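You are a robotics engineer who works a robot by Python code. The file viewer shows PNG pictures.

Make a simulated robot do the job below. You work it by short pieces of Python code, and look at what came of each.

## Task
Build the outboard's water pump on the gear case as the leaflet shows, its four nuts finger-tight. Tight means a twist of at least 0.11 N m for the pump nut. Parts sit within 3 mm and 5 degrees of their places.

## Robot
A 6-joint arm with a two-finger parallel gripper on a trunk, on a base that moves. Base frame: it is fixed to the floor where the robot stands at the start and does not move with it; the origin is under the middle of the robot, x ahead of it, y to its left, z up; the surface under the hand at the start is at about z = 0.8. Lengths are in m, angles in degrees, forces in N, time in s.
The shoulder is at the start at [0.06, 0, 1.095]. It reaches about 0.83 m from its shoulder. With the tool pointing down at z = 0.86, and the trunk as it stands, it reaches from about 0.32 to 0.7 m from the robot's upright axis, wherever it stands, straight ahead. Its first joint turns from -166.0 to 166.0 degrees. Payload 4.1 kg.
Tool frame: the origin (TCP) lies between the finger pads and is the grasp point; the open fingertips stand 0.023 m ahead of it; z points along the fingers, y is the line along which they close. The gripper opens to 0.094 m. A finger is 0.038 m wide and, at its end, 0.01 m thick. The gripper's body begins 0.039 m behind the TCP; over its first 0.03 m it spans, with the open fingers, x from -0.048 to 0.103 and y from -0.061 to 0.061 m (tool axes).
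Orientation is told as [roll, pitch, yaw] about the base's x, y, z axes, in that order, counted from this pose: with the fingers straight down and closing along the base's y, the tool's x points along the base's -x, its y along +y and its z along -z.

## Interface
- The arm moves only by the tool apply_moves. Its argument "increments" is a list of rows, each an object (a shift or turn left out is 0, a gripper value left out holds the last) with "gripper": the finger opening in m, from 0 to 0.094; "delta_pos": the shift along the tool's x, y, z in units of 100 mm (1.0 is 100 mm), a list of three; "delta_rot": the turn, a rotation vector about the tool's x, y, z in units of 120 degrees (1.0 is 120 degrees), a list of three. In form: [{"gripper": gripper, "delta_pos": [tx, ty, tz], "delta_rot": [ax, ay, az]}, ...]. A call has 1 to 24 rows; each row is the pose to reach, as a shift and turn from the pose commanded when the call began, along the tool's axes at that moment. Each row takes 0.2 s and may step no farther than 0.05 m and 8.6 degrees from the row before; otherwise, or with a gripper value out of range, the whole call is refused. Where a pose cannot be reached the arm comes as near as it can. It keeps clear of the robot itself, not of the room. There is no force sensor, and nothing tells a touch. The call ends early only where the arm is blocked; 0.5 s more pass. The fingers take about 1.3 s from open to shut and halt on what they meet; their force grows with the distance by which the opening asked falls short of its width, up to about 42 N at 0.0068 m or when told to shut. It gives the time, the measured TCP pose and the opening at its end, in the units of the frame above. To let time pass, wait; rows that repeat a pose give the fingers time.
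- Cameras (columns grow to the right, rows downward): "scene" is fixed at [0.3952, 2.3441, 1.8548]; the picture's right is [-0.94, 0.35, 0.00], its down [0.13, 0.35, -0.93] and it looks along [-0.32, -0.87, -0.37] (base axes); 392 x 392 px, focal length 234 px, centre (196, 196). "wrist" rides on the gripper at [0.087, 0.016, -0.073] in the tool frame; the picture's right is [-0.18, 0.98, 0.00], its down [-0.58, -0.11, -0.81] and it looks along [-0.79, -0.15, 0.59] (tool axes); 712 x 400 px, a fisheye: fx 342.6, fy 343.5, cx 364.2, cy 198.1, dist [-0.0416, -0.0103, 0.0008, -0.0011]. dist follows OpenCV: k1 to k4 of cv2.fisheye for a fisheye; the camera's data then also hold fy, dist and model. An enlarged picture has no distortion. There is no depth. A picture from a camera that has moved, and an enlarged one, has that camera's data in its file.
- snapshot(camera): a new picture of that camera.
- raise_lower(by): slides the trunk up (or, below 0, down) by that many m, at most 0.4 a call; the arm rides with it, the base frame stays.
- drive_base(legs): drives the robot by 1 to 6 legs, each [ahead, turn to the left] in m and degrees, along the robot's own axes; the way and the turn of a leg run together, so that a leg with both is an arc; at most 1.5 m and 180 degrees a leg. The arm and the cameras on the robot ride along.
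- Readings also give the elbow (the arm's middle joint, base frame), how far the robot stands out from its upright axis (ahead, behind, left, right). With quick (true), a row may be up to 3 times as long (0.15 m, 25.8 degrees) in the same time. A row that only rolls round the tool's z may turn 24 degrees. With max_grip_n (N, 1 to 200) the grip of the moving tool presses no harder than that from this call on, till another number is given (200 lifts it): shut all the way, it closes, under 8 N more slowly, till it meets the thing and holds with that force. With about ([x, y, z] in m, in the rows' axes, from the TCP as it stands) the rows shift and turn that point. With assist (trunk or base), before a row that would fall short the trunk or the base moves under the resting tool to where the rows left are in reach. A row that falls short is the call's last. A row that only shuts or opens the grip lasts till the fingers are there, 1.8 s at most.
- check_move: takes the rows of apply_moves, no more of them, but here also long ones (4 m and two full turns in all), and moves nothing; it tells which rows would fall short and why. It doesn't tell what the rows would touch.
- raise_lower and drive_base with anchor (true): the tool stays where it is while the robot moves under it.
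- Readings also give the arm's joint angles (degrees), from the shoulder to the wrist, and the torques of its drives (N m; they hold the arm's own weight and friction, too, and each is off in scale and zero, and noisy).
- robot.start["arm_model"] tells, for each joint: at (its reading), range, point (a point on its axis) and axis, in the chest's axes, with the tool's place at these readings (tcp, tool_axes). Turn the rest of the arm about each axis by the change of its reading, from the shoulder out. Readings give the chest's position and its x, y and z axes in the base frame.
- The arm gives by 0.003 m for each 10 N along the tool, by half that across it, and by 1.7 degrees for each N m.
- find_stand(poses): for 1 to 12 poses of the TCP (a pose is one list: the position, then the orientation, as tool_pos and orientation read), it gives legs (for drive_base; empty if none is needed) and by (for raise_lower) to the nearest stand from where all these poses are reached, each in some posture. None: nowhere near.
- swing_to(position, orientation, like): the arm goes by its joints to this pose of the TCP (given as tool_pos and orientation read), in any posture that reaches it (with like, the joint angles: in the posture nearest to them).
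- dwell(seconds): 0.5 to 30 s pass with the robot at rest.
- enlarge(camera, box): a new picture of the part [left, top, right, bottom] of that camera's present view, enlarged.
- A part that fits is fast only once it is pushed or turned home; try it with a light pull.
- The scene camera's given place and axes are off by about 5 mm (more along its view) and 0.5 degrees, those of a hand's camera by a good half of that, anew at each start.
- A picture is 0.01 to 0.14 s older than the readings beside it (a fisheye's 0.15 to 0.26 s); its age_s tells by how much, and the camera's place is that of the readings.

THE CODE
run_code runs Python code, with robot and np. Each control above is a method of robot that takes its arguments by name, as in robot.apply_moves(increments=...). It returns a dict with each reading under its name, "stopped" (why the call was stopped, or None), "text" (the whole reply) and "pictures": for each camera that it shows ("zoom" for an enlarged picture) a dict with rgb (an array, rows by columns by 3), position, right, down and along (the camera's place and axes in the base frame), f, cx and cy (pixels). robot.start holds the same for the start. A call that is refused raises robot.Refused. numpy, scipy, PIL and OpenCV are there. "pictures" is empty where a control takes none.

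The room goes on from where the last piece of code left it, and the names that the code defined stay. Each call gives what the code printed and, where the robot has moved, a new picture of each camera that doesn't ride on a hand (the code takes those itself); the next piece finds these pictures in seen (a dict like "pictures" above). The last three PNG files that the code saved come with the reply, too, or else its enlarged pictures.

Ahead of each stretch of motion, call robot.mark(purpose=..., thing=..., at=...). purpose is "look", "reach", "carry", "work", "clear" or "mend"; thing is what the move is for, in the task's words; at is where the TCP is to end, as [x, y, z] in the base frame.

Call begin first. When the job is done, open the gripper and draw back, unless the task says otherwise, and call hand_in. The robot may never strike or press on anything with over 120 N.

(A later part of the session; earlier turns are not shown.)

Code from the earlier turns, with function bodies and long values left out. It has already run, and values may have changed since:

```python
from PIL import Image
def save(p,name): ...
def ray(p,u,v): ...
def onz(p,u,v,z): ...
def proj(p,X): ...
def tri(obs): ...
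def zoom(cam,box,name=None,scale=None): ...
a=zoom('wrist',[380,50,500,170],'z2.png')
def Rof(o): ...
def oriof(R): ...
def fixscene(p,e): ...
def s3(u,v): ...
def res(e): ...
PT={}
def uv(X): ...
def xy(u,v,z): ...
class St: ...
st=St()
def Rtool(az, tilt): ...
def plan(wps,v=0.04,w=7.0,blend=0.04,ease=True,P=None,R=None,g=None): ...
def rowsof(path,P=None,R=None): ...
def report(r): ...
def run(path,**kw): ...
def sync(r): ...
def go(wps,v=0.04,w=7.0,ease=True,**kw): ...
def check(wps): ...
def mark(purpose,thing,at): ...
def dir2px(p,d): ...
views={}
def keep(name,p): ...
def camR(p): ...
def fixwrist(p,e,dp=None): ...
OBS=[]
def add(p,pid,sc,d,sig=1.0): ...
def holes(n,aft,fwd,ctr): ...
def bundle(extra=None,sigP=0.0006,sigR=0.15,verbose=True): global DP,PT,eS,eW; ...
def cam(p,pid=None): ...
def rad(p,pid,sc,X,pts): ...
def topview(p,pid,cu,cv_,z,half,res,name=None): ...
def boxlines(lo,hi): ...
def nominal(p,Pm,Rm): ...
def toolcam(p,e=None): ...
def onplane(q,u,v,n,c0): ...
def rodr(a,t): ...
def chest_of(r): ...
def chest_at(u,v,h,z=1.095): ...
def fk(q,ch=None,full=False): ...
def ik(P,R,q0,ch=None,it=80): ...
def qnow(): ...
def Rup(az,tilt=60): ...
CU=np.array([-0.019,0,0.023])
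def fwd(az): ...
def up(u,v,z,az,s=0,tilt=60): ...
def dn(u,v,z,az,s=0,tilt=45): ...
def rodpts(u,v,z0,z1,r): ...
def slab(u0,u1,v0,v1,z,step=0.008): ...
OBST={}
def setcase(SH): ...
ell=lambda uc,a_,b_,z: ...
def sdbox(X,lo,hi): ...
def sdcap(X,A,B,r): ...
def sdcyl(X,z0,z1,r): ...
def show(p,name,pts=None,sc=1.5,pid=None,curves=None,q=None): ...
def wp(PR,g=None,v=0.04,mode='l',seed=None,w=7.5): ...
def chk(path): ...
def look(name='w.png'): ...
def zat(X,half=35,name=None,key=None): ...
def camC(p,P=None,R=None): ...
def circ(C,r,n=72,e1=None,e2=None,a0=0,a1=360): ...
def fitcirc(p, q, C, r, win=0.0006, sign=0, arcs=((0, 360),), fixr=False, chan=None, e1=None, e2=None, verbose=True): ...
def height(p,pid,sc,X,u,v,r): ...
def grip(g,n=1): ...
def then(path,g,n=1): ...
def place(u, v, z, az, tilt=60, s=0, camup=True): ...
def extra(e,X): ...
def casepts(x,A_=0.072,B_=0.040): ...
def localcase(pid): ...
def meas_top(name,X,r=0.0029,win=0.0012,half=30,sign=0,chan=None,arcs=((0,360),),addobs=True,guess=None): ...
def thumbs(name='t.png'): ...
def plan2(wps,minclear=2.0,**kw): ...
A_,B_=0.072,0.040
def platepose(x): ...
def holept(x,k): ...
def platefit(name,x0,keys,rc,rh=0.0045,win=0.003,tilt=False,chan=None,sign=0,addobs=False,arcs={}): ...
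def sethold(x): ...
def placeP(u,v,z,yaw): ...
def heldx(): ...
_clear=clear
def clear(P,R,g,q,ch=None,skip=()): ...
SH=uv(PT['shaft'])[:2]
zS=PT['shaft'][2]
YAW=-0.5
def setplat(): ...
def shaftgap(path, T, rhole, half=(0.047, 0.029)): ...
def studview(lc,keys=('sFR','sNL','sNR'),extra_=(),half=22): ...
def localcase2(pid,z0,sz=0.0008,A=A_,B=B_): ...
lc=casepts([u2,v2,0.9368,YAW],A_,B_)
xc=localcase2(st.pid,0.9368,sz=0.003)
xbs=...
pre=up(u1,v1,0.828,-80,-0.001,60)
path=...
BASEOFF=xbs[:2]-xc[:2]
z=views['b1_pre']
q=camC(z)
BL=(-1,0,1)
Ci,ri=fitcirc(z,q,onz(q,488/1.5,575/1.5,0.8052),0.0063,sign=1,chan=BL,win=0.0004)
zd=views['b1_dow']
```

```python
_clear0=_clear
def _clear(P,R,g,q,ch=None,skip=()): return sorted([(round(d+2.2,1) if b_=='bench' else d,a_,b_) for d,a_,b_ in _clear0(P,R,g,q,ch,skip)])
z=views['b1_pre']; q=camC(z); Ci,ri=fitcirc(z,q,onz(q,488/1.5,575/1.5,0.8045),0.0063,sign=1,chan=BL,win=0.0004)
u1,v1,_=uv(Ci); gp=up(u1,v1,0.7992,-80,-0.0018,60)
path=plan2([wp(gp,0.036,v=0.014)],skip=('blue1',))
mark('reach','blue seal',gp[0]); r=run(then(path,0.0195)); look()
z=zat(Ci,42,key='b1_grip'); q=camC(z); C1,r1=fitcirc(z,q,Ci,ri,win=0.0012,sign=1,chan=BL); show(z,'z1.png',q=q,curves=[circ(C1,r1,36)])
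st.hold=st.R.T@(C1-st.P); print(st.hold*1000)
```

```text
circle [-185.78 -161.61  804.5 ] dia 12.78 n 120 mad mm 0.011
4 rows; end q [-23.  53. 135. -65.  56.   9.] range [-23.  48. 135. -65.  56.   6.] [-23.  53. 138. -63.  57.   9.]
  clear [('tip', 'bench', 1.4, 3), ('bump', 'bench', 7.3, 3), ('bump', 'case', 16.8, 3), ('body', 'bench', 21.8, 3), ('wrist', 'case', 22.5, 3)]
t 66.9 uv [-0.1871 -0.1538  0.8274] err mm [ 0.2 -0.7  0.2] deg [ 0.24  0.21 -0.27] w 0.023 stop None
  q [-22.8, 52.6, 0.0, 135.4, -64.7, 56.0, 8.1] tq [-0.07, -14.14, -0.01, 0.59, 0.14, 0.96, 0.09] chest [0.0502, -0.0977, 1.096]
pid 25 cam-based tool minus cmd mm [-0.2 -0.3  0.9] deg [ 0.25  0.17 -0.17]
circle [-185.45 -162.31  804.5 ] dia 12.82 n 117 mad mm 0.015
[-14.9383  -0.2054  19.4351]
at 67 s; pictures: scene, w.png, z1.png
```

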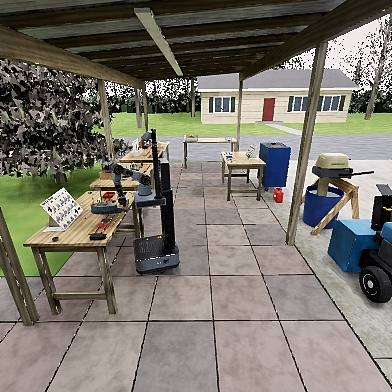

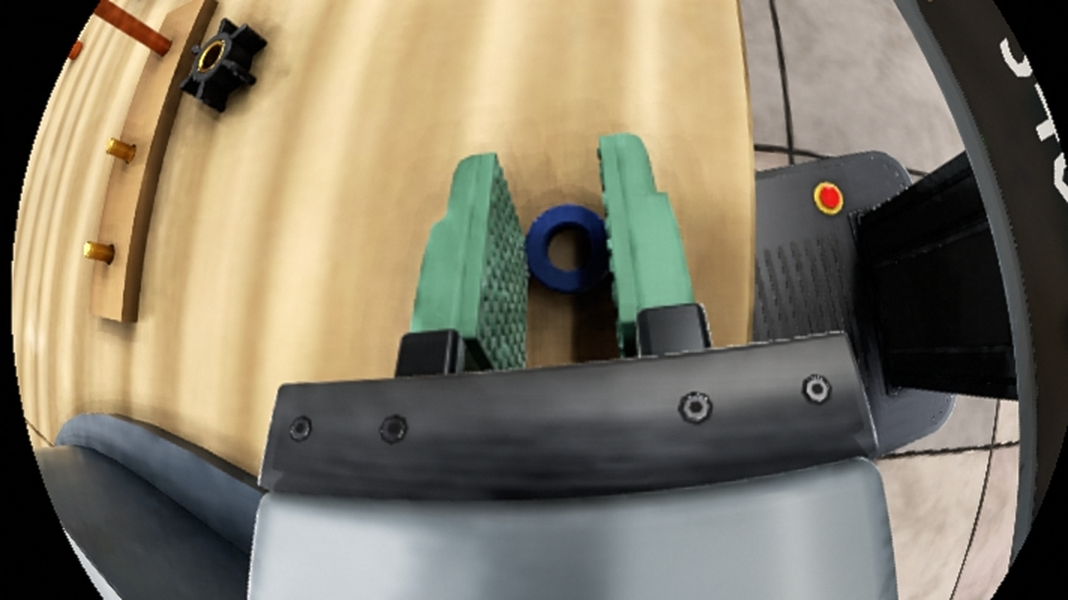

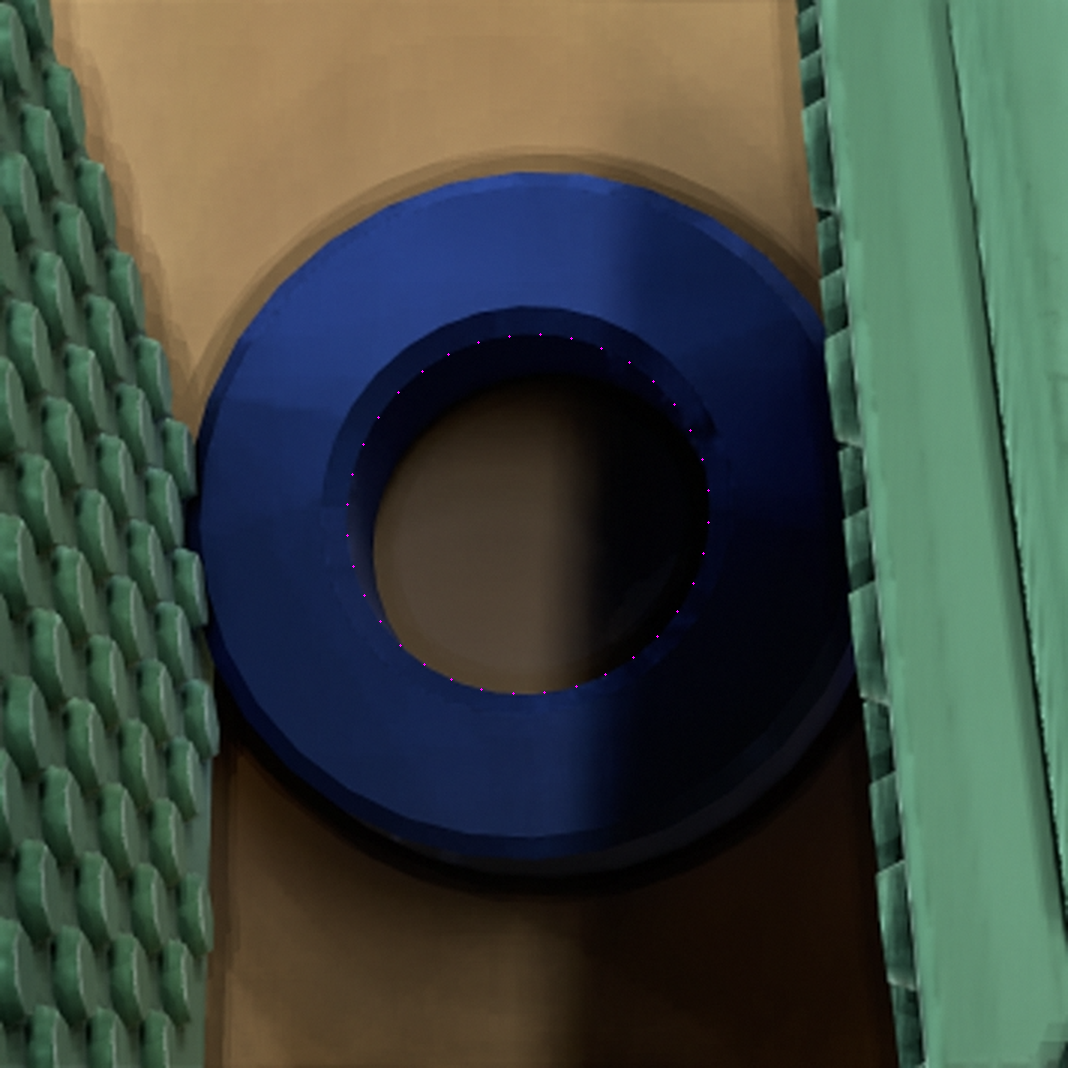

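```python
del OBST['blue1']; AZ=-90.5
us,vs=0.0022,-0.0046
tg=place(us,vs,zS+0.0065+0.004,AZ)
path=plan2([wp(place(u1,v1,0.86,-80),v=0.03),wp(place(-0.10,-0.07,1.06,-84),mode='j',v=0.045),wp(place(us-0.004,vs-0.002,1.095,AZ),v=0.035),wp(tg,v=0.014)]); chk(path)
gap=shaftgap(path,0.0065,0.0063,(0.012,0.012)); print(gap); assert gap>3
mark('carry','blue seal',tg[0]); r=run(path); look()
z=zat(st.P+st.R@st.hold,42,key='b1_top'); q=camC(z); show(z,'z1.png',q=q,curves=[circ(xy(us,vs,zS-0.001),0.00446,36),circ(st.P+st.R@st.hold,r1,36)])
```

```text
15 rows; end q [-21.  38.  82. -44. 103. -44.] range [-24.  20.  82. -64.  57. -45.] [-21.  51. 139. -44. 103.   8.]
  clear [('tip', 'shaft', 6.8, 14), ('tip', 'bench', 9.1, 0), ('bump', 'bench', 15.0, 0), ('finger', 'shaft', 21.8, 14), ('bump', 'case', 23.1, 0)]
every row is in reach
4.0
t 70.4 uv [0.001  0.0053 1.0969] err mm [-1.1  0.6  0.6] deg [0.15 0.11 0.1 ] w 0.023 stop None
  q [-21.2, 37.2, 0.0, 82.6, -43.8, 102.6, -44.3] tq [-0.21, -18.32, 0.16, -6.02, -0.67, 0.75, 0.01] chest [0.0502, -0.0977, 1.096]
pid 26 cam-based tool minus cmd mm [-1.2 -0.4  1.2] deg [0.2  0.2  0.04]
at 70 s; pictures: scene, w.png, z1.png
```

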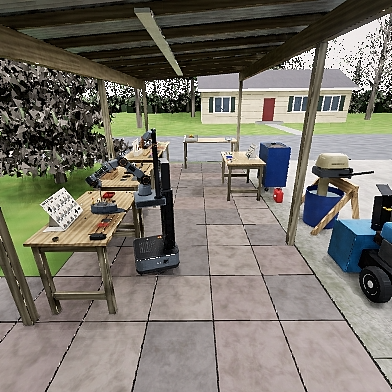

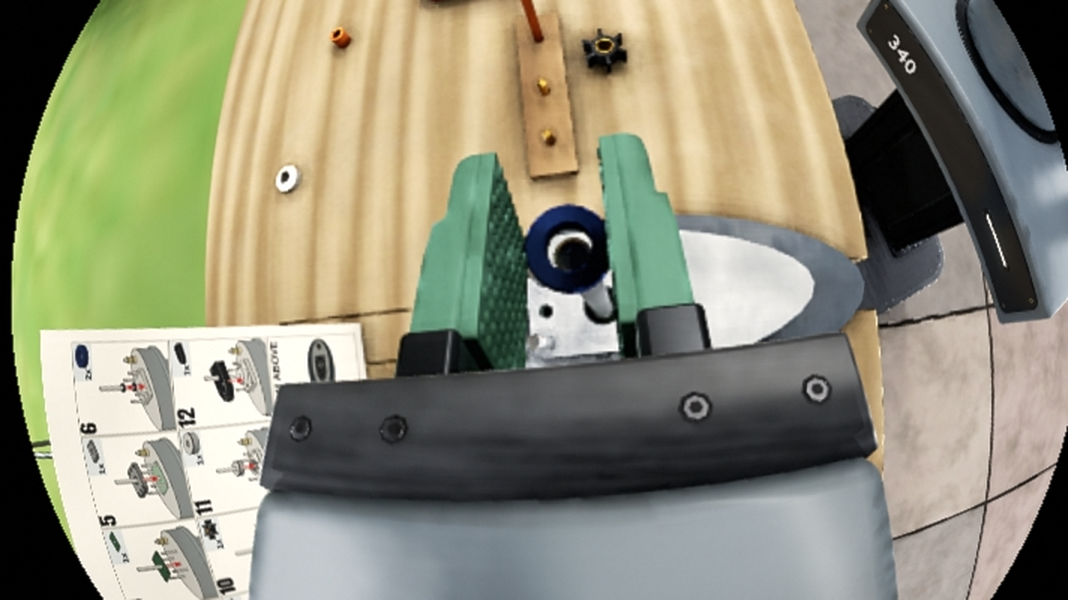

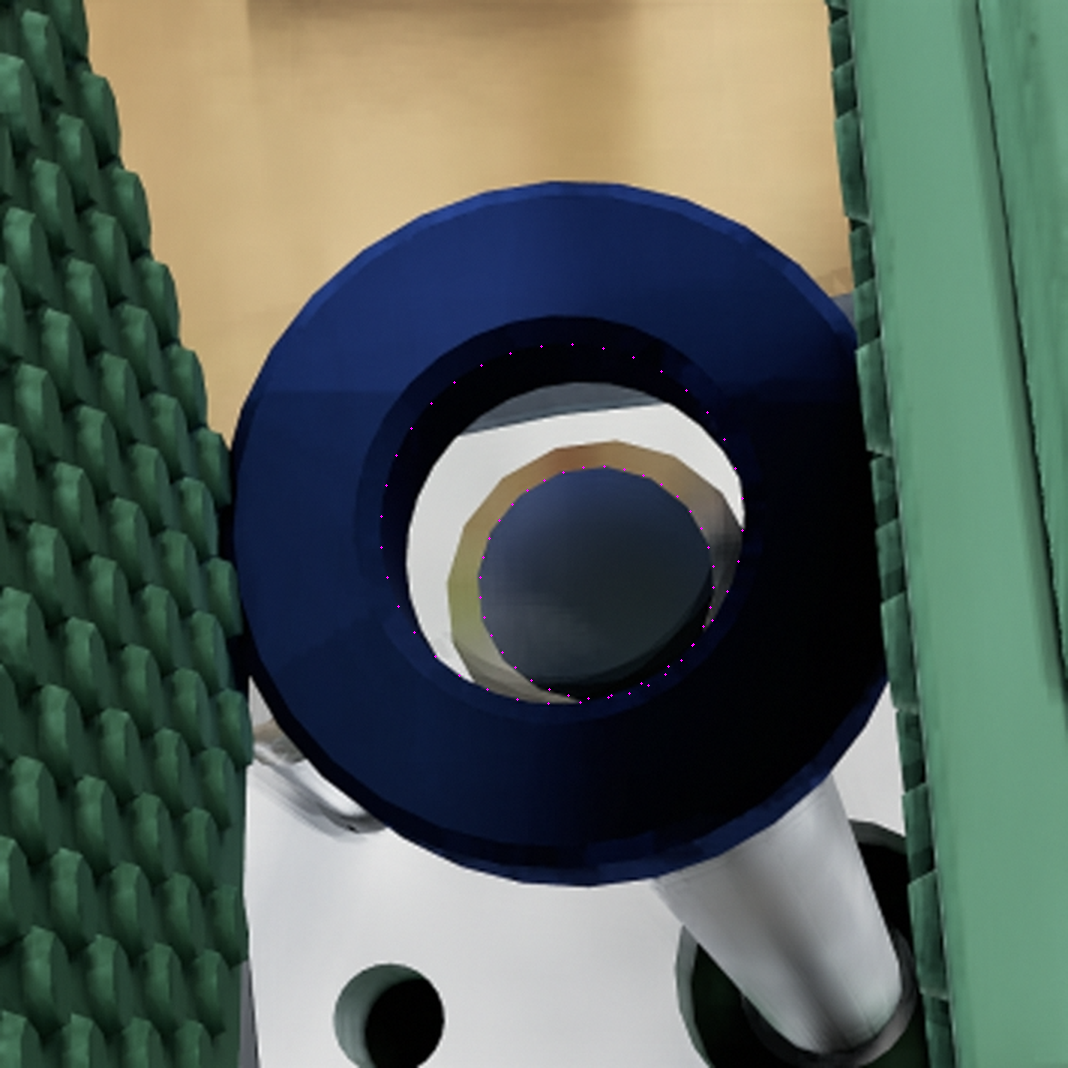

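```python
tg=place(0.0019-0.0004,-0.0048+0.0003,0.898,AZ)
path=plan2([wp(place(us,vs,zS-0.003,AZ),v=0.006),wp(place(0.0019,-0.0048,0.912,AZ),v=0.024),wp(tg,v=0.01)],minclear=1.5)
mark('carry','blue seal',tg[0]); r=run(path); look()
lc=casepts([0.0019,-0.0048,0.9365,YAW],A_,B_)
for k in ('sNR','sFR'): meas_top(k,lc[k],win=0.002)
xc=localcase2(st.pid,0.9365,sz=0.003); thumbs()
z=zat(st.P+st.R@st.hold,45,key='b1_low'); q=camC(z); bore=xy(*(xc[:2]+BASEOFF),xc[2]-0.0472); print('bore',uv(bore)*1000,'seal',uv(st.P+st.R@st.hold)*1000)
show(z,'z1.png',q=q,curves=[circ(bore,0.0124,60),circ(st.P+st.R@st.hold,r1,36)])
```

```text
12 rows; end q [-21.  56.  83. -43.  89. -31.] range [-21.  38.  82. -44.  89. -44.] [-21.  56.  85. -43. 102. -31.]
  clear [('tip', 'stack', 1.4, 11), ('tip', 'shaft', 3.1, 2), ('finger', 'shaft', 3.2, 4), ('camera', 'shaft', 7.4, 9), ('block', 'studs', 9.6, 11)]
Traceback (most recent call last):
  File "code55", line 3, in <module>
    path=plan2([wp(place(us,vs,zS-0.003,AZ),v=0.006),wp(place(0.0019,-0.0048,0.912,AZ),v=0.024),wp(tg,v=0.01)],minclear=1.5)
  File "code28", line 18, in plan2
    assert not bad,bad
           ^^^^^^^
AssertionError: [(('tip', 'stack'), (1.4, 11))]
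at 70 s; pictures: none, as the robot has not moved
```

```python
OBST['stack']=slab(SH[0]-0.047,SH[0]+0.047,SH[1]-0.029,SH[1]+0.029,0.890,0.005)
tg=place(0.0019-0.0004,-0.0048+0.0003,0.8975,AZ)
path=plan2([wp(place(us,vs,zS-0.003,AZ),v=0.006),wp(place(0.0019,-0.0048,0.912,AZ),v=0.024),wp(tg,v=0.01)],minclear=1.5)
mark('carry','blue seal',tg[0]); r=run(path); look()
lc=casepts([0.0019,-0.0048,0.9365,YAW],A_,B_)
for k in ('sNR','sFR'): meas_top(k,lc[k],win=0.002)
xc=localcase2(st.pid,0.9365,sz=0.003); thumbs()
z=zat(st.P+st.R@st.hold,45,key='b1_low'); q=camC(z); bore=xy(*(xc[:2]+BASEOFF),xc[2]-0.0472); print('bore',uv(bore)*1000,'seal',uv(st.P+st.R@st.hold)*1000)
show(z,'z1.png',q=q,curves=[circ(bore,0.0124,60),circ(st.P+st.R@st.hold,r1,36)])
```

```text
12 rows; end q [-21.  56.  83. -43.  89. -31.] range [-21.  38.  82. -44.  89. -44.] [-21.  56.  85. -43. 102. -31.]
  clear [('tip', 'stack', 2.7, 11), ('tip', 'shaft', 3.1, 2), ('finger', 'shaft', 3.2, 4), ('camera', 'shaft', 7.5, 8), ('block', 'studs', 9.4, 11)]
t 73.1 uv [0.0003 0.0052 0.9204] err mm [-1.1  0.3  0.2] deg [0.16 0.15 0.01] w 0.023 stop None
  q [-21.3, 56.1, 0.0, 82.8, -42.5, 88.8, -31.1] tq [-0.72, -20.94, 0.28, -4.71, -0.51, 0.82, 0.0] chest [0.0503, -0.0976, 1.096]
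pid 27 cam-based tool minus cmd mm [0.2 0.1 0.2] deg [ 0.1   0.29 -0.1 ]
sNR [-34.44 -24.11 936.5 ] dia 5.91 moved [-0.17  0.37]
sFR [ 37.54 -24.77 936.5 ] dia 5.93 moved [-0.18  0.35]
local case [  1.74  -4.45 936.48] -0.52 res [-0.  -0.   0.   0.  -0.1 -0. ]
bore [  0.9589  -3.966  889.2796] seal [  1.5  -4.5 897.5]
at 73 s; pictures: scene, w.png, t.png, z1.png
```

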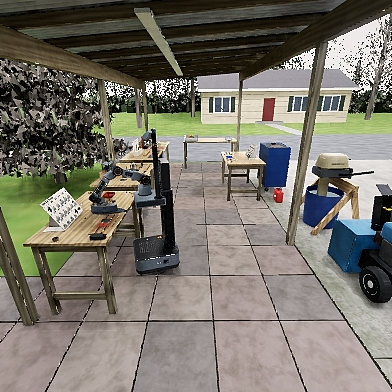

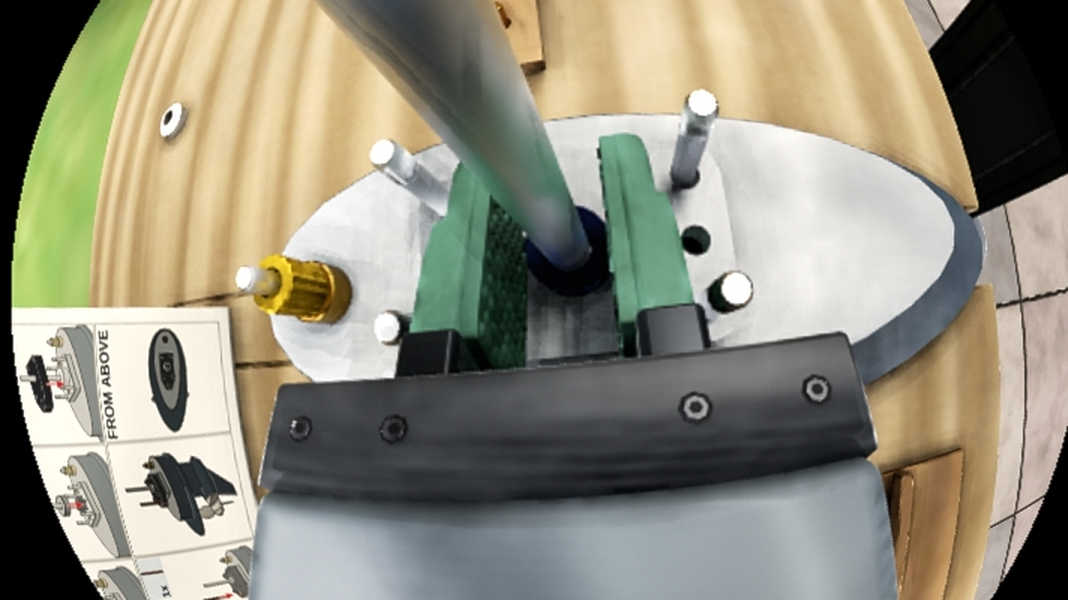

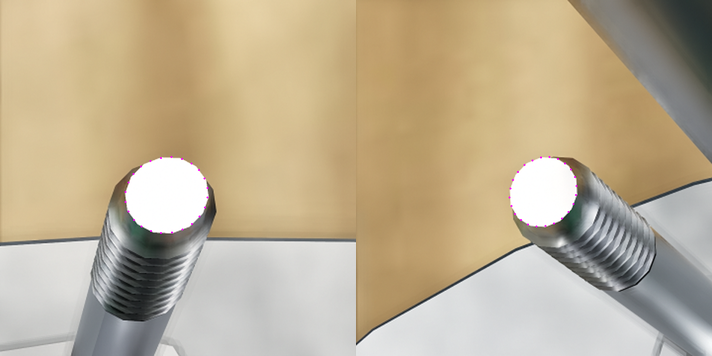

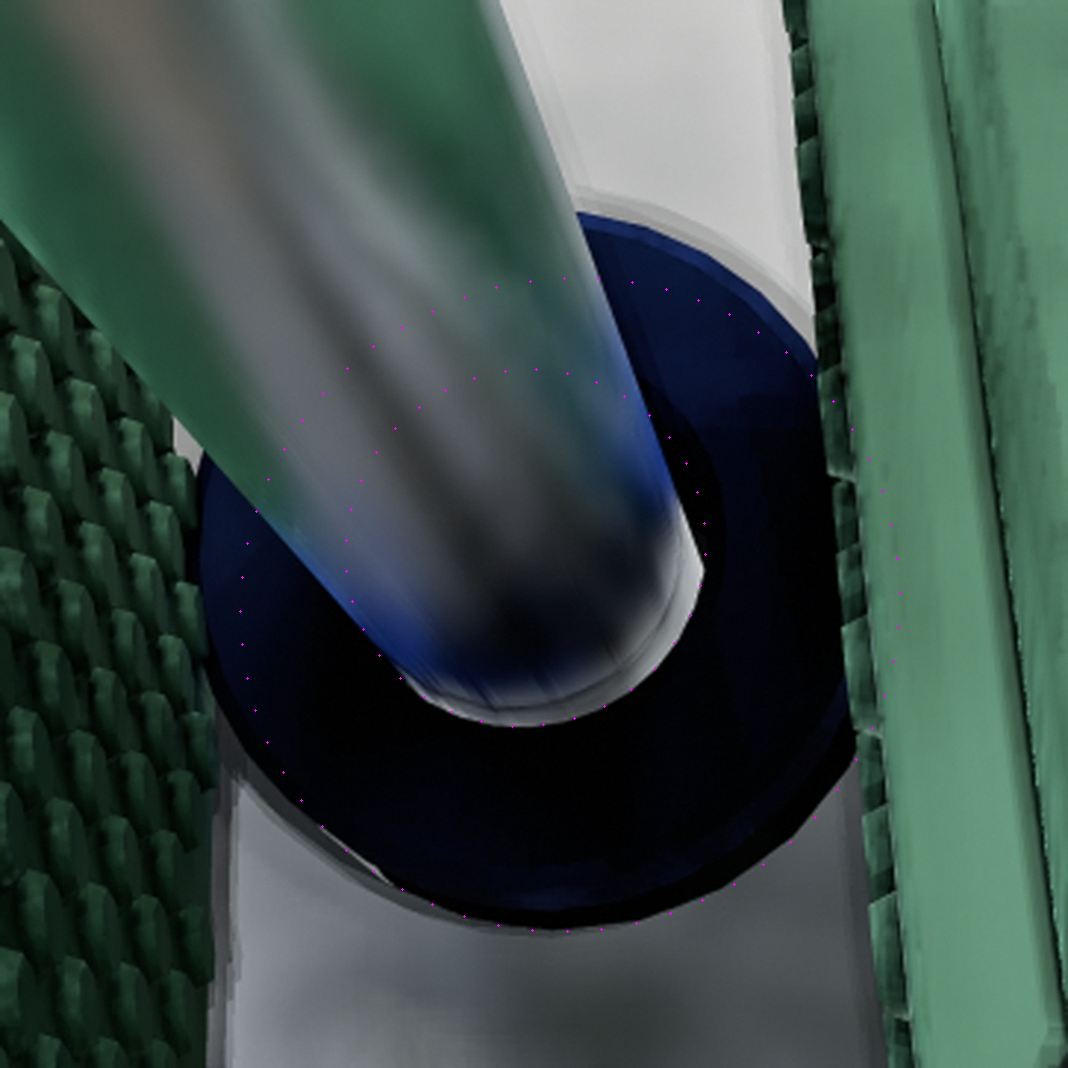

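```python
tg=place(0.0009,-0.0039,0.8948,AZ); f1=place(0.0009,-0.0039,0.8968,AZ)
mark('carry','blue seal',tg[0]); r=run([(f1[0],f1[1],st.g),(tg[0],tg[1],st.g),(tg[0],tg[1],0.029)]); look()
z=zat(bore,48,key='b1_rel'); q=camC(z)
im=(np.clip(z['rgb']/255.,0,1)**0.5*255).astype('uint8'); Image.fromarray(im).resize((1068,1068),Image.LANCZOS).save('z1.png')
```

```text
t 74.4 uv [0.0004 0.0085 0.9202] err mm [-0.4  3.   2.7] deg [-0.09  0.03 -0.04] w 0.0289 stop None
  q [-21.6, 56.3, 0.0, 82.6, -42.5, 89.0, -30.8] tq [0.43, -18.3, 0.21, -3.67, -0.12, -0.04, 0.06] chest [0.0499, -0.0976, 1.0961]
pid 28 cam-based tool minus cmd mm [-1.3  1.3  3.3] deg [-0.18  0.11 -0.02]
at 74 s; pictures: scene, w.png, z1.png
```

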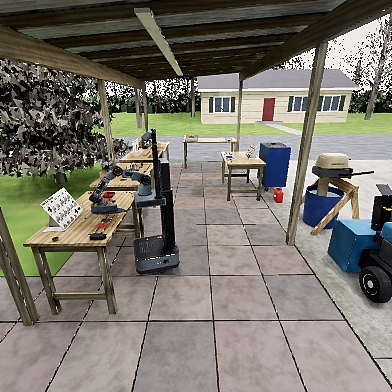

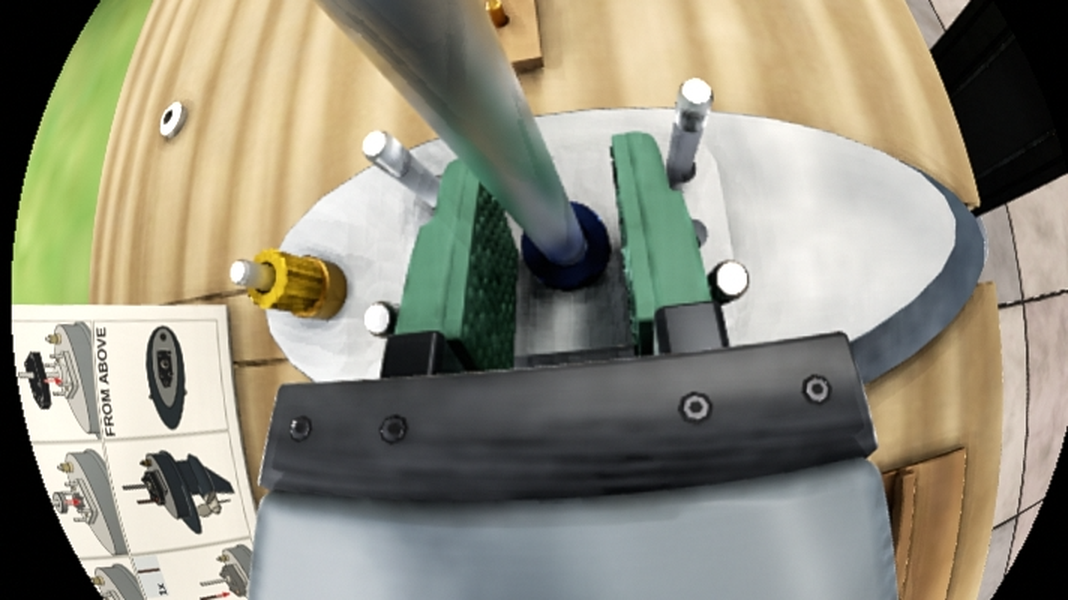

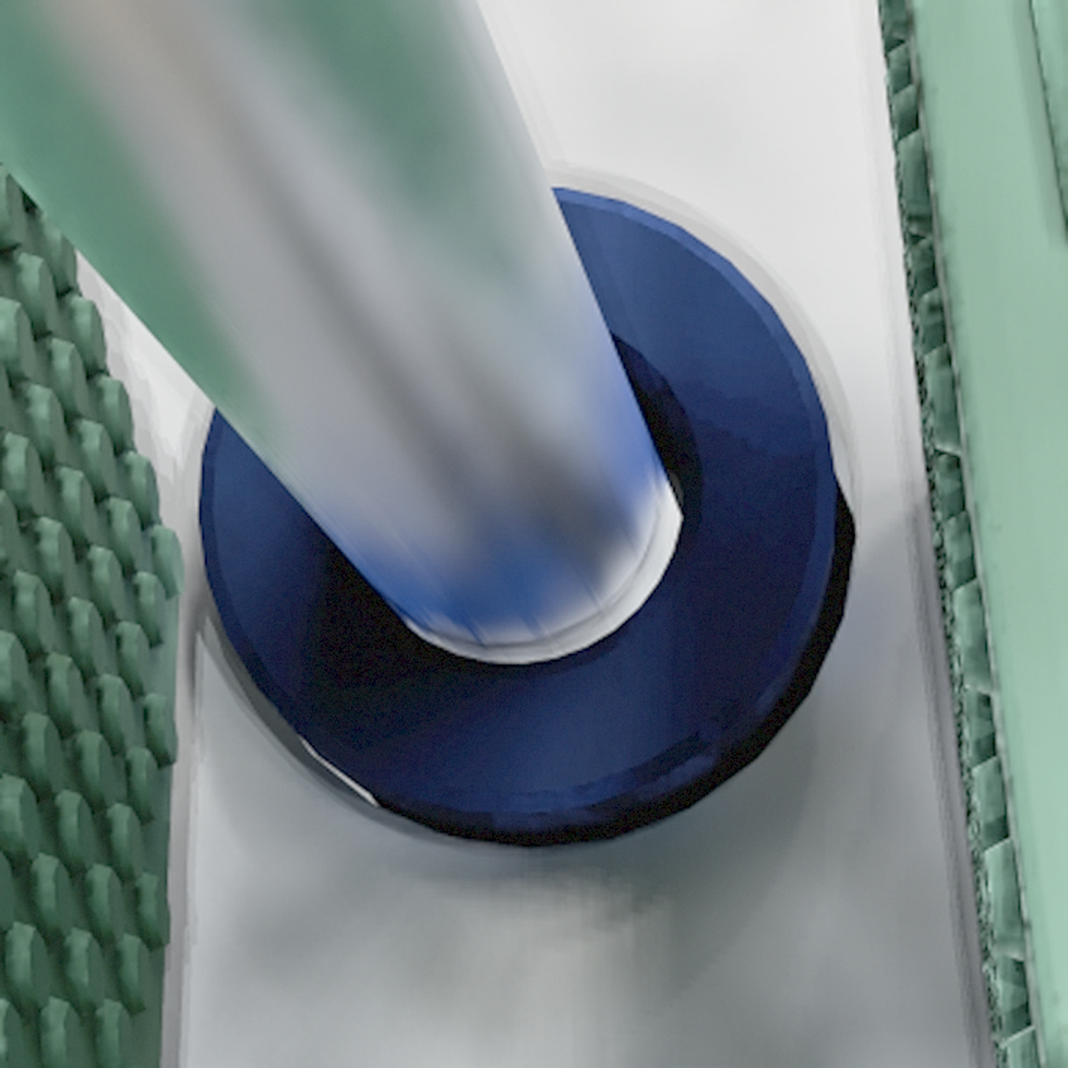

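```python
lc=casepts([0.0022,-0.0062,0.9335,YAW],A_,B_)
for k in ('sNR','sFR','sNL','sFL','rod'): meas_top(k,lc[k],win=0.003)
xc2=localcase2(st.pid,0.934,sz=0.005); thumbs()
print('corner',uv(st.P+st.R@CU)*1000,'base top',(xc2[2]-0.0472)*1000)
z=views['b1_rel']; q=camC(z)
for zz_ in (0.892,0.895): fitcirc(z,q,onz(q,518/1.5,502/1.5,zz_),0.012,sign=-1,chan=BL,win=0.0005,arcs=((-10,110),(170,290)))
S=zoom('scene',[88,192,116,220],'z2.png',2.5)
```

```text
sNR [-34.41 -26.65 933.5 ] dia 6.05 moved [-0.44 -0.77]
sFR [ 39.25 -27.16 933.5 ] dia 6.06 moved [ 1.23 -0.65]
sNL [-34.18  14.24 933.5 ] dia 6.06 moved [-0.55  0.13]
sFL [ 39.59  13.75 933.5 ] dia 6.06 moved [1.21 0.27]
rod [ 96.31  -6.91 919.06] dia 6.08 moved [2.38 0.09]
local case [  2.23  -5.7  935.83] -0.37 res [ 0.1 -1.2 -1.5  0.  -0.3  0.8  0.1  1.1  1.9 -1.   0.7  0.4]
corner [  0.6854  -4.9547 889.5   ] base top 888.6324868805681
circle [  2.09  -5.91 892.  ] dia 24.71 n 65 mad mm 0.029
circle [  1.79  -5.24 895.  ] dia 24.18 n 65 mad mm 0.029
at 74 s; pictures: t.png, z2.png
```

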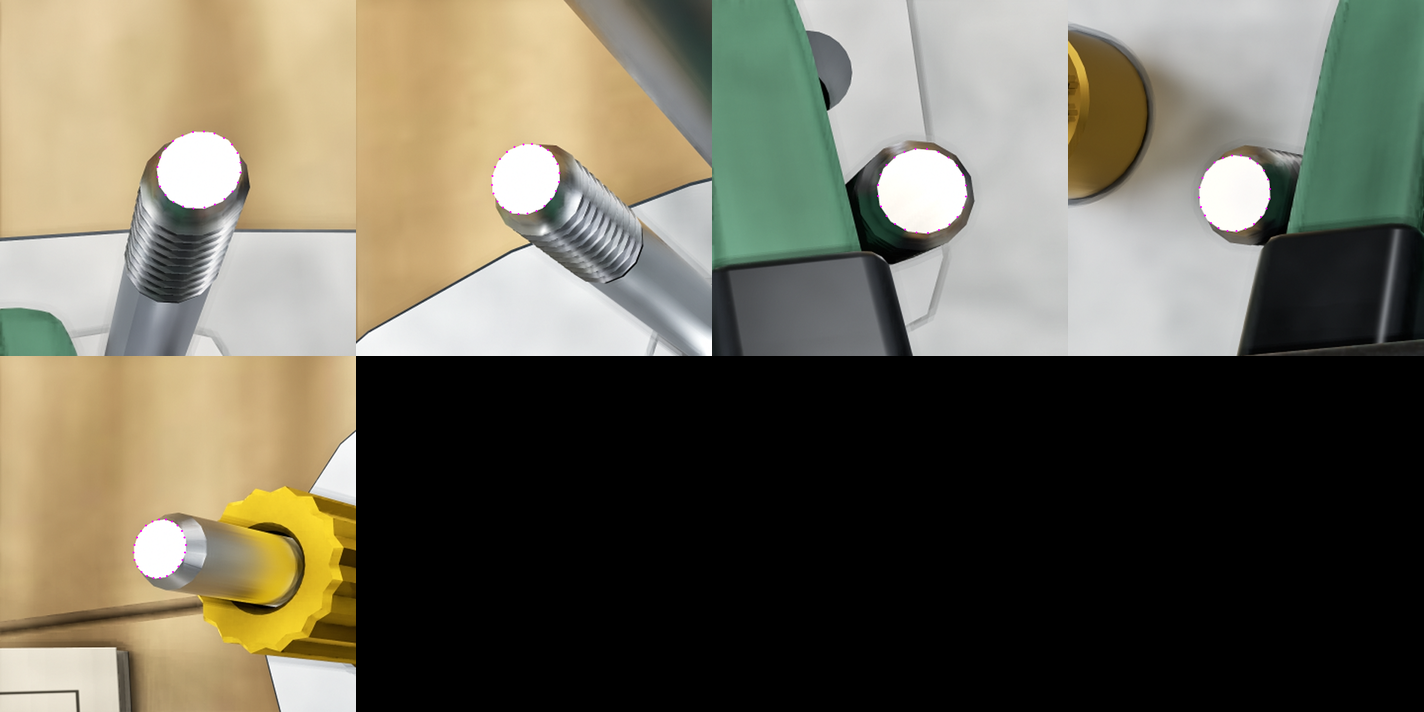

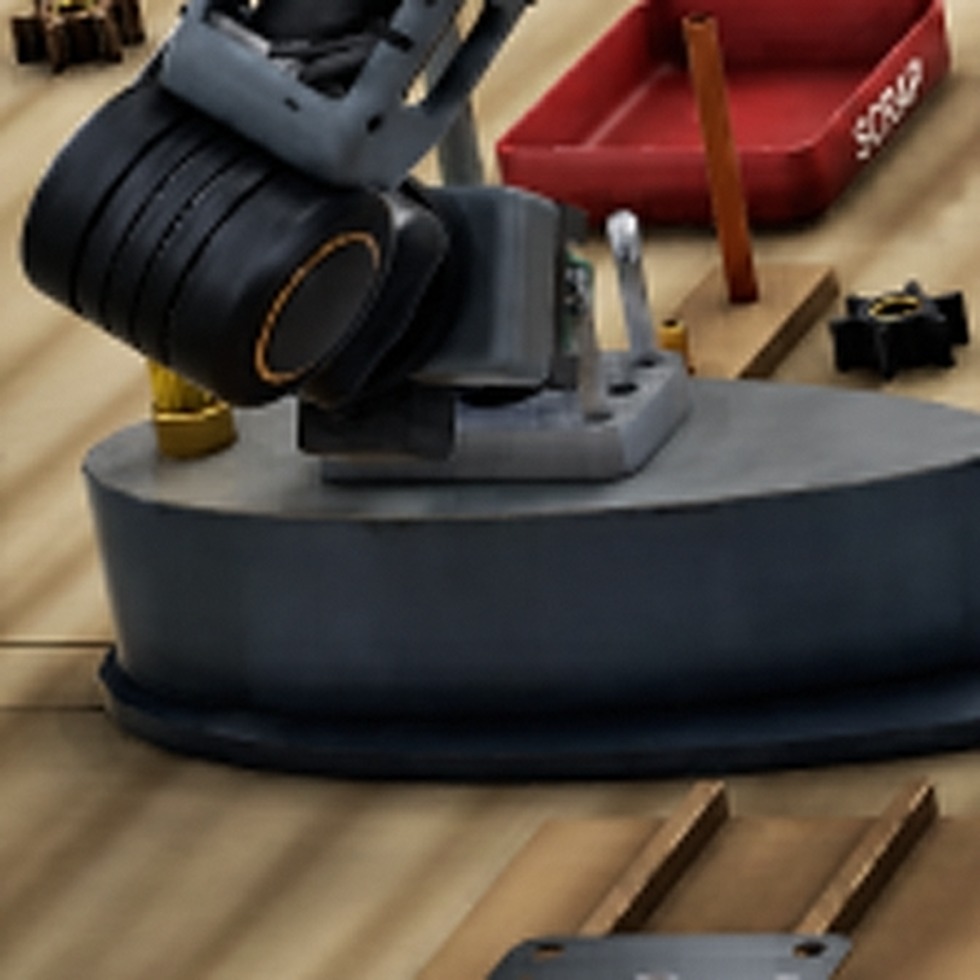

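```python
hi=up(0.0018,-0.0050,0.898,AZ,0,60); lo=up(0.0018,-0.0050,0.8895,AZ,0,60)
mark('work','blue seal',lo[0])
path=[(hi[0],hi[1],0.029),(hi[0],hi[1],0.0148),(hi[0],hi[1],0.0148)]+[(hi[0]+(lo[0]-hi[0])*t,lo[1],0.0148) for t in (0.3,0.55,0.8,1.0)]
r=run(path); look()
z=zat(bore,48,key='b1_press'); q=camC(z)
def gam(z,name,g=0.5): Image.fromarray((np.clip(z['rgb']/255.,0,1)**g*255).astype('uint8')).resize((1068,1068),Image.LANCZOS).save(name)
gam(z,'z1.png')
```

```text
t 76.4 uv [-0.0006  0.0075  0.9208] err mm [-2.5  2.1  3.3] deg [ 0.02  0.05 -0.03] w 0.0154 stop None
  q [-21.4, 56.3, 0.0, 82.7, -42.5, 88.7, -30.9] tq [-0.58, -19.31, -0.14, -4.33, -0.47, 0.62, 0.06] chest [0.0503, -0.0976, 1.0961]
pid 29 cam-based tool minus cmd mm [-1.3  0.8  1.1] deg [ 0.12  0.1  -0.07]
at 76 s; pictures: scene, w.png, z1.png
```

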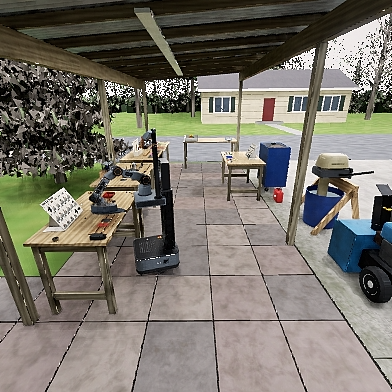

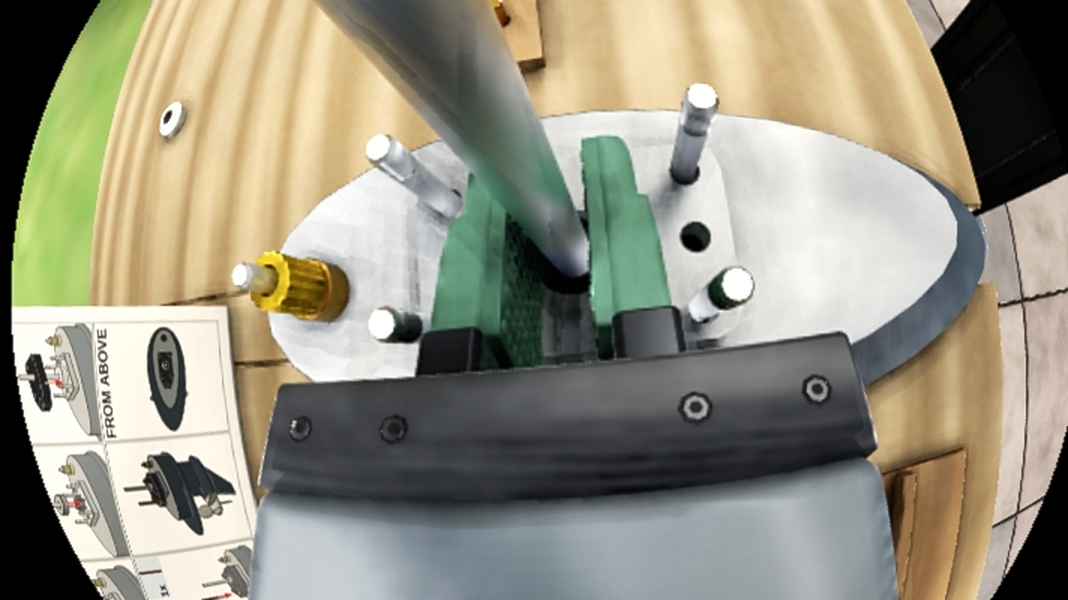

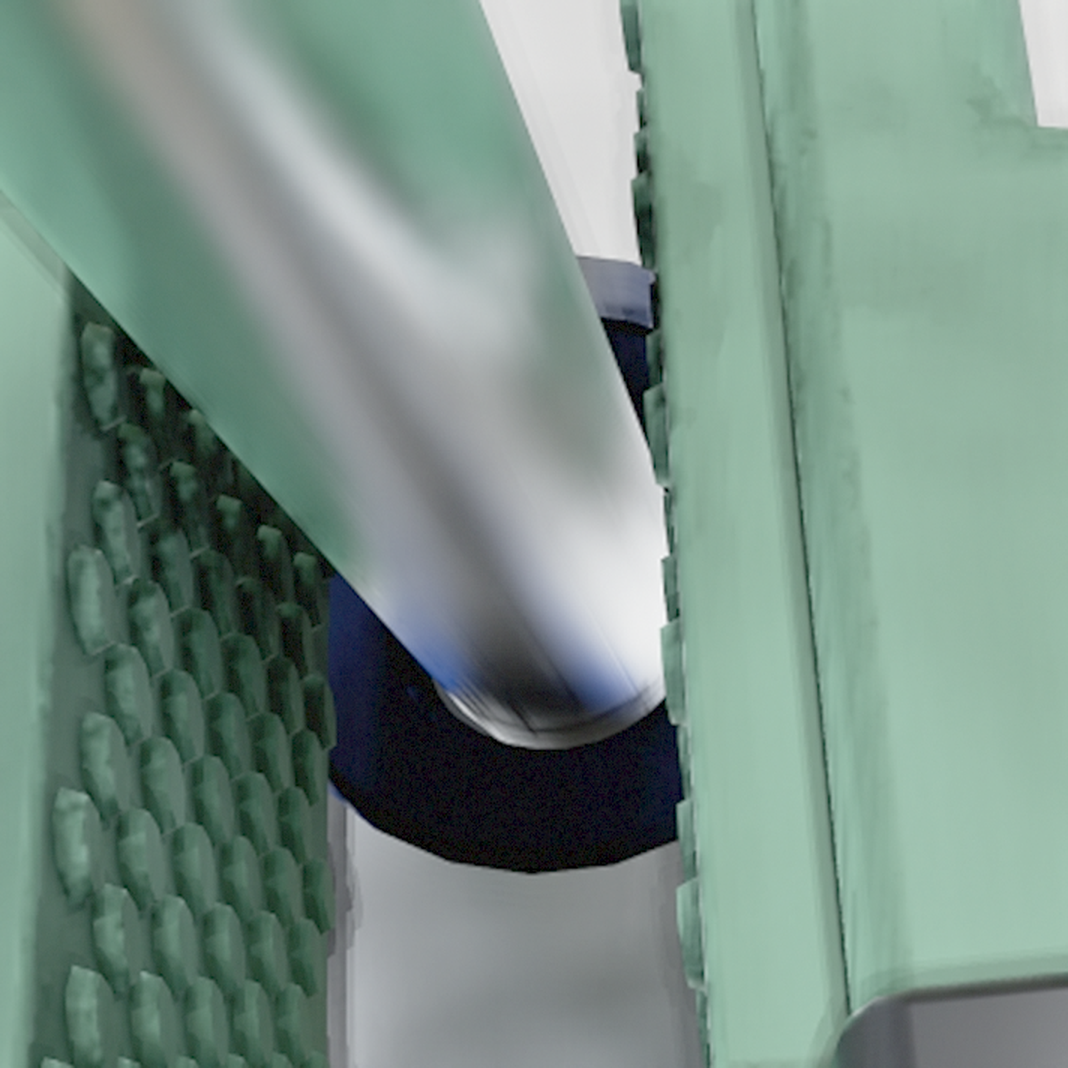

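```python
u2_,v2_,_=uv(PT['blue2']); pre=up(u2_,v2_,0.828,AZ,-0.001,60)
path=plan2([wp(up(0.0018,-0.004,0.899,AZ),0.02,v=0.012),wp(up(0.0018,0.04,0.945,AZ),0.02,v=0.03),wp(up(-0.04,0.055,0.985,AZ),0.02),wp(up(-0.095,0.01,0.99,AZ),0.036),wp(up(-0.10,-0.25,0.96,AZ),v=0.046),wp(up(u2_,v2_+0.02,0.88,AZ),v=0.046),wp(pre,v=0.025)],minclear=1.5); chk(path)
```

```text
23 rows; end q [  51.   52.  113. -115.   52.  -16.] range [ -29.   23.   78. -115.   52.  -34.] [ 51.  56. 134. -37.  99. -16.]
  clear [('tip', 'stack', 2.9, 0), ('finger', 'shaft', 3.5, 0), ('tip', 'shaft', 3.6, 1), ('camera', 'shaft', 8.7, 0), ('block', 'studs', 9.8, 0)]
every row is in reach
at 76 s; pictures: scene
```

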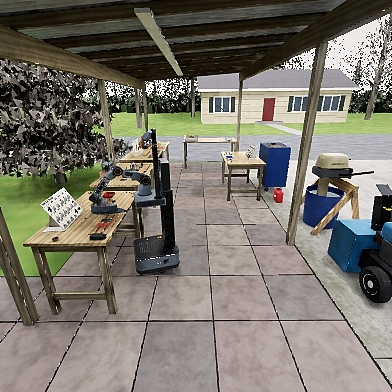

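```python
def rowclear(path,skip=()):
    q=qnow(); P=st.P; out=[]
    for p,r_,g_ in path:
        q,e=ik(p,r_,q); c_=clear(p,r_,g_,q,None,skip)[0]; out.append(f"{np.linalg.norm(p-P)*1000:.0f}:{c_[0]:.0f}{c_[1][:3]}-{c_[2][:5]}"); P=p
    print(' '.join(out))
rowclear(path)
```

```text
3:3tip-stack 14:4tip-shaft 25:5tip-shaft 30:16tip-shaft 32:26tip-shaft 33:31tip-shaft 36:48tip-shaft 39:44bod-shaft 44:44bod-shaft 45:46wri-shaft 45:41wri-shaft 45:44wri-shaft 45:63wri-shaft 45:92wri-shaft 45:93bod-tube 45:97bod-tube 45:107bod-tube 45:103tip-bench 44:85tip-nutB 33:62tip-nutB 25:42tip-blue2 17:26tip-blue2 7:20tip-blue2
at 76 s; pictures: none, as the robot has not moved
```

```python
mark('reach','blue seal',pre[0]); r=run(path); look()
Ci,ri=meas_top('blue2',xy(u2_,v2_,0.8045),r=0.0064,win=0.004,half=45,sign=1,chan=BL)
Cn,_=meas_top('nutB',PT['nutB'],r=0.0035,win=0.003,half=35,addobs=False); thumbs()
zn=zat(PT['nutB'],30,key='nutB_1'); show(zn,'z1.png',['nutB'],q=camC(zn))
```

```text
t 81.3 uv [-0.0928 -0.5437  0.8551] err mm [-1.  -1.  -0.9] deg [ 0.09 -0.03 -0.04] w 0.036 stop None
  q [51.4, 51.7, 0.0, 113.0, -115.1, 52.3, -16.0] tq [0.07, -18.82, 0.24, -3.35, -0.3, 1.0, 0.1] chest [0.0502, -0.0979, 1.096]
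pid 30 cam-based tool minus cmd mm [-0.5  1.6  0.7] deg [ 0.07  0.01 -0.02]
blue2 [ -91.   -553.94  804.5 ] dia 12.59 moved [ 0.82 -1.81]
nutB [-136.95 -537.77  807.29] dia 7.28 moved [ 1.36 -0.89]
{'nutB': (540, 574)}
at 81 s; pictures: scene, w.png, t.png, z1.png
```

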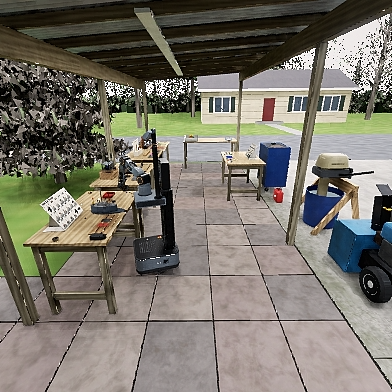

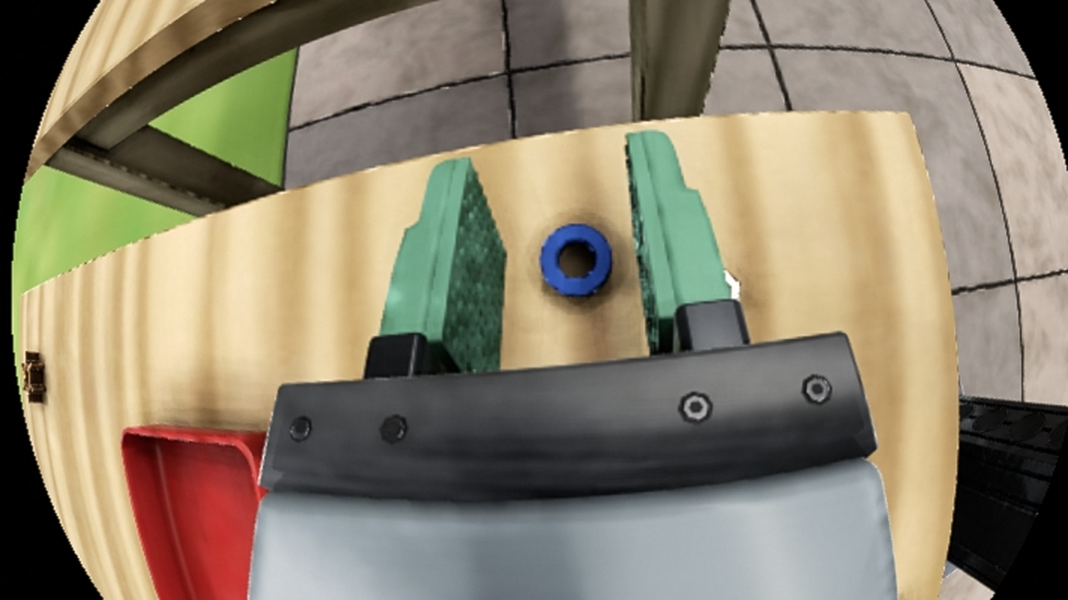

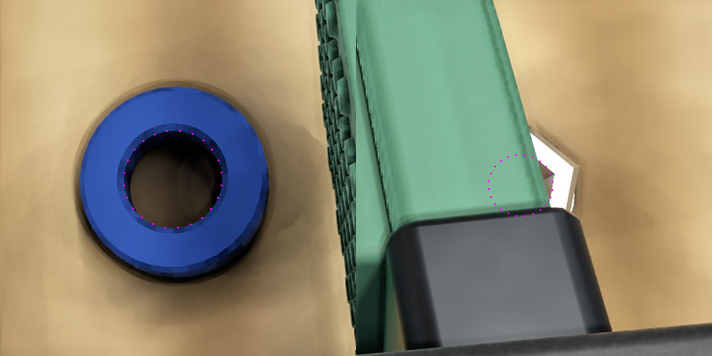

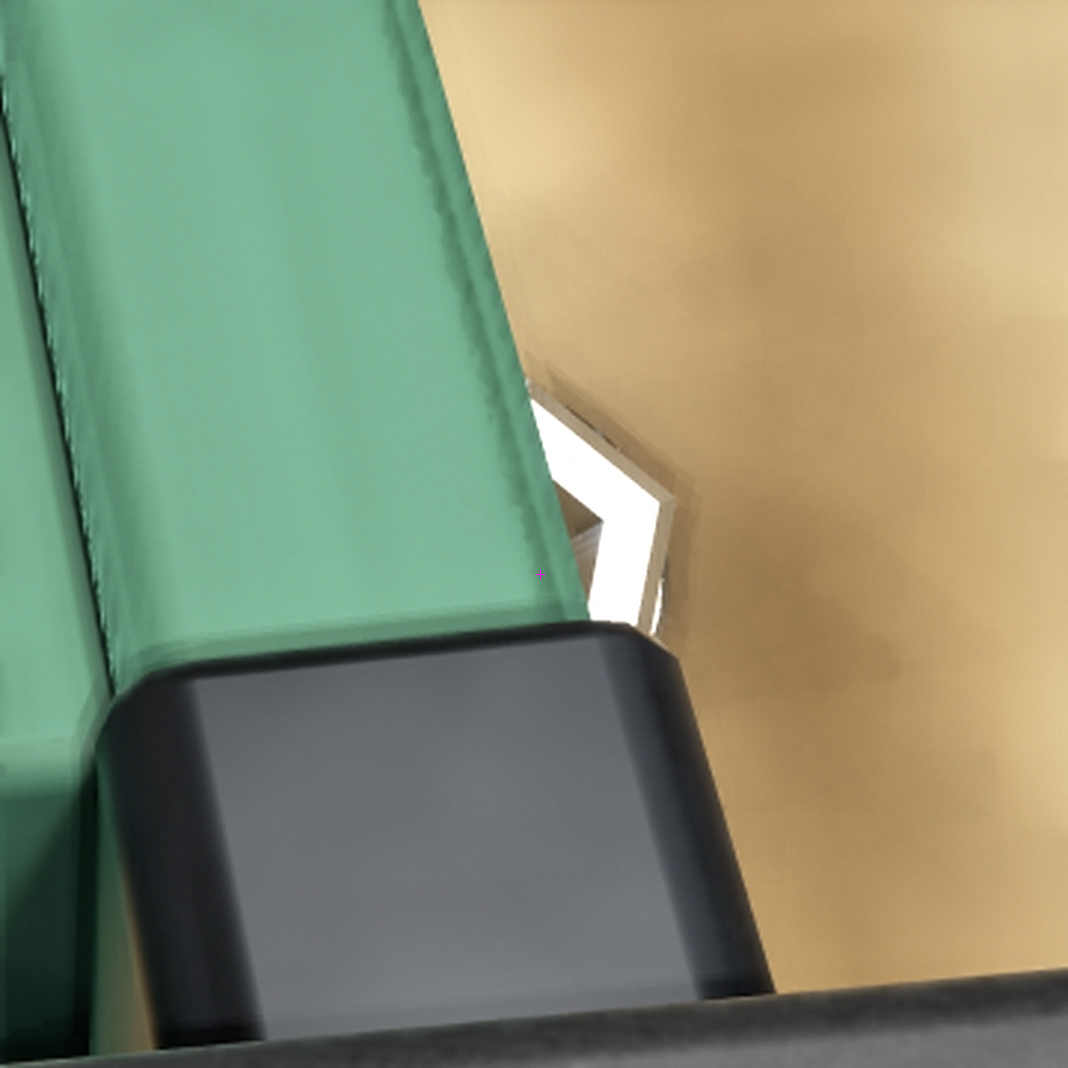

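```python
OBS.pop()
z=zat(Ci,45,key='b2_pre'); q=camC(z)
Co,ro=fitcirc(z,q,xy(*uv(Ci)[:2],0.8052),0.01215,sign=-1,chan=BL,win=0.0005); Ci,ri=fitcirc(z,q,Co,0.00636,sign=1,chan=BL,win=0.0003)
dz=(q['position'][2]-0.8052)*(1-0.01216/ro); print('dz',dz); show(z,'z1.png',q=q,curves=[circ(Co,ro),circ(Ci,ri)])
```

```text
circle [ -91.06 -553.83  805.2 ] dia 23.97 n 118 mad mm 0.017
circle [ -91.07 -553.81  805.2 ] dia 12.53 n 118 mad mm 0.011
dz -0.0023871471402926755
at 81 s; pictures: z1.png
```

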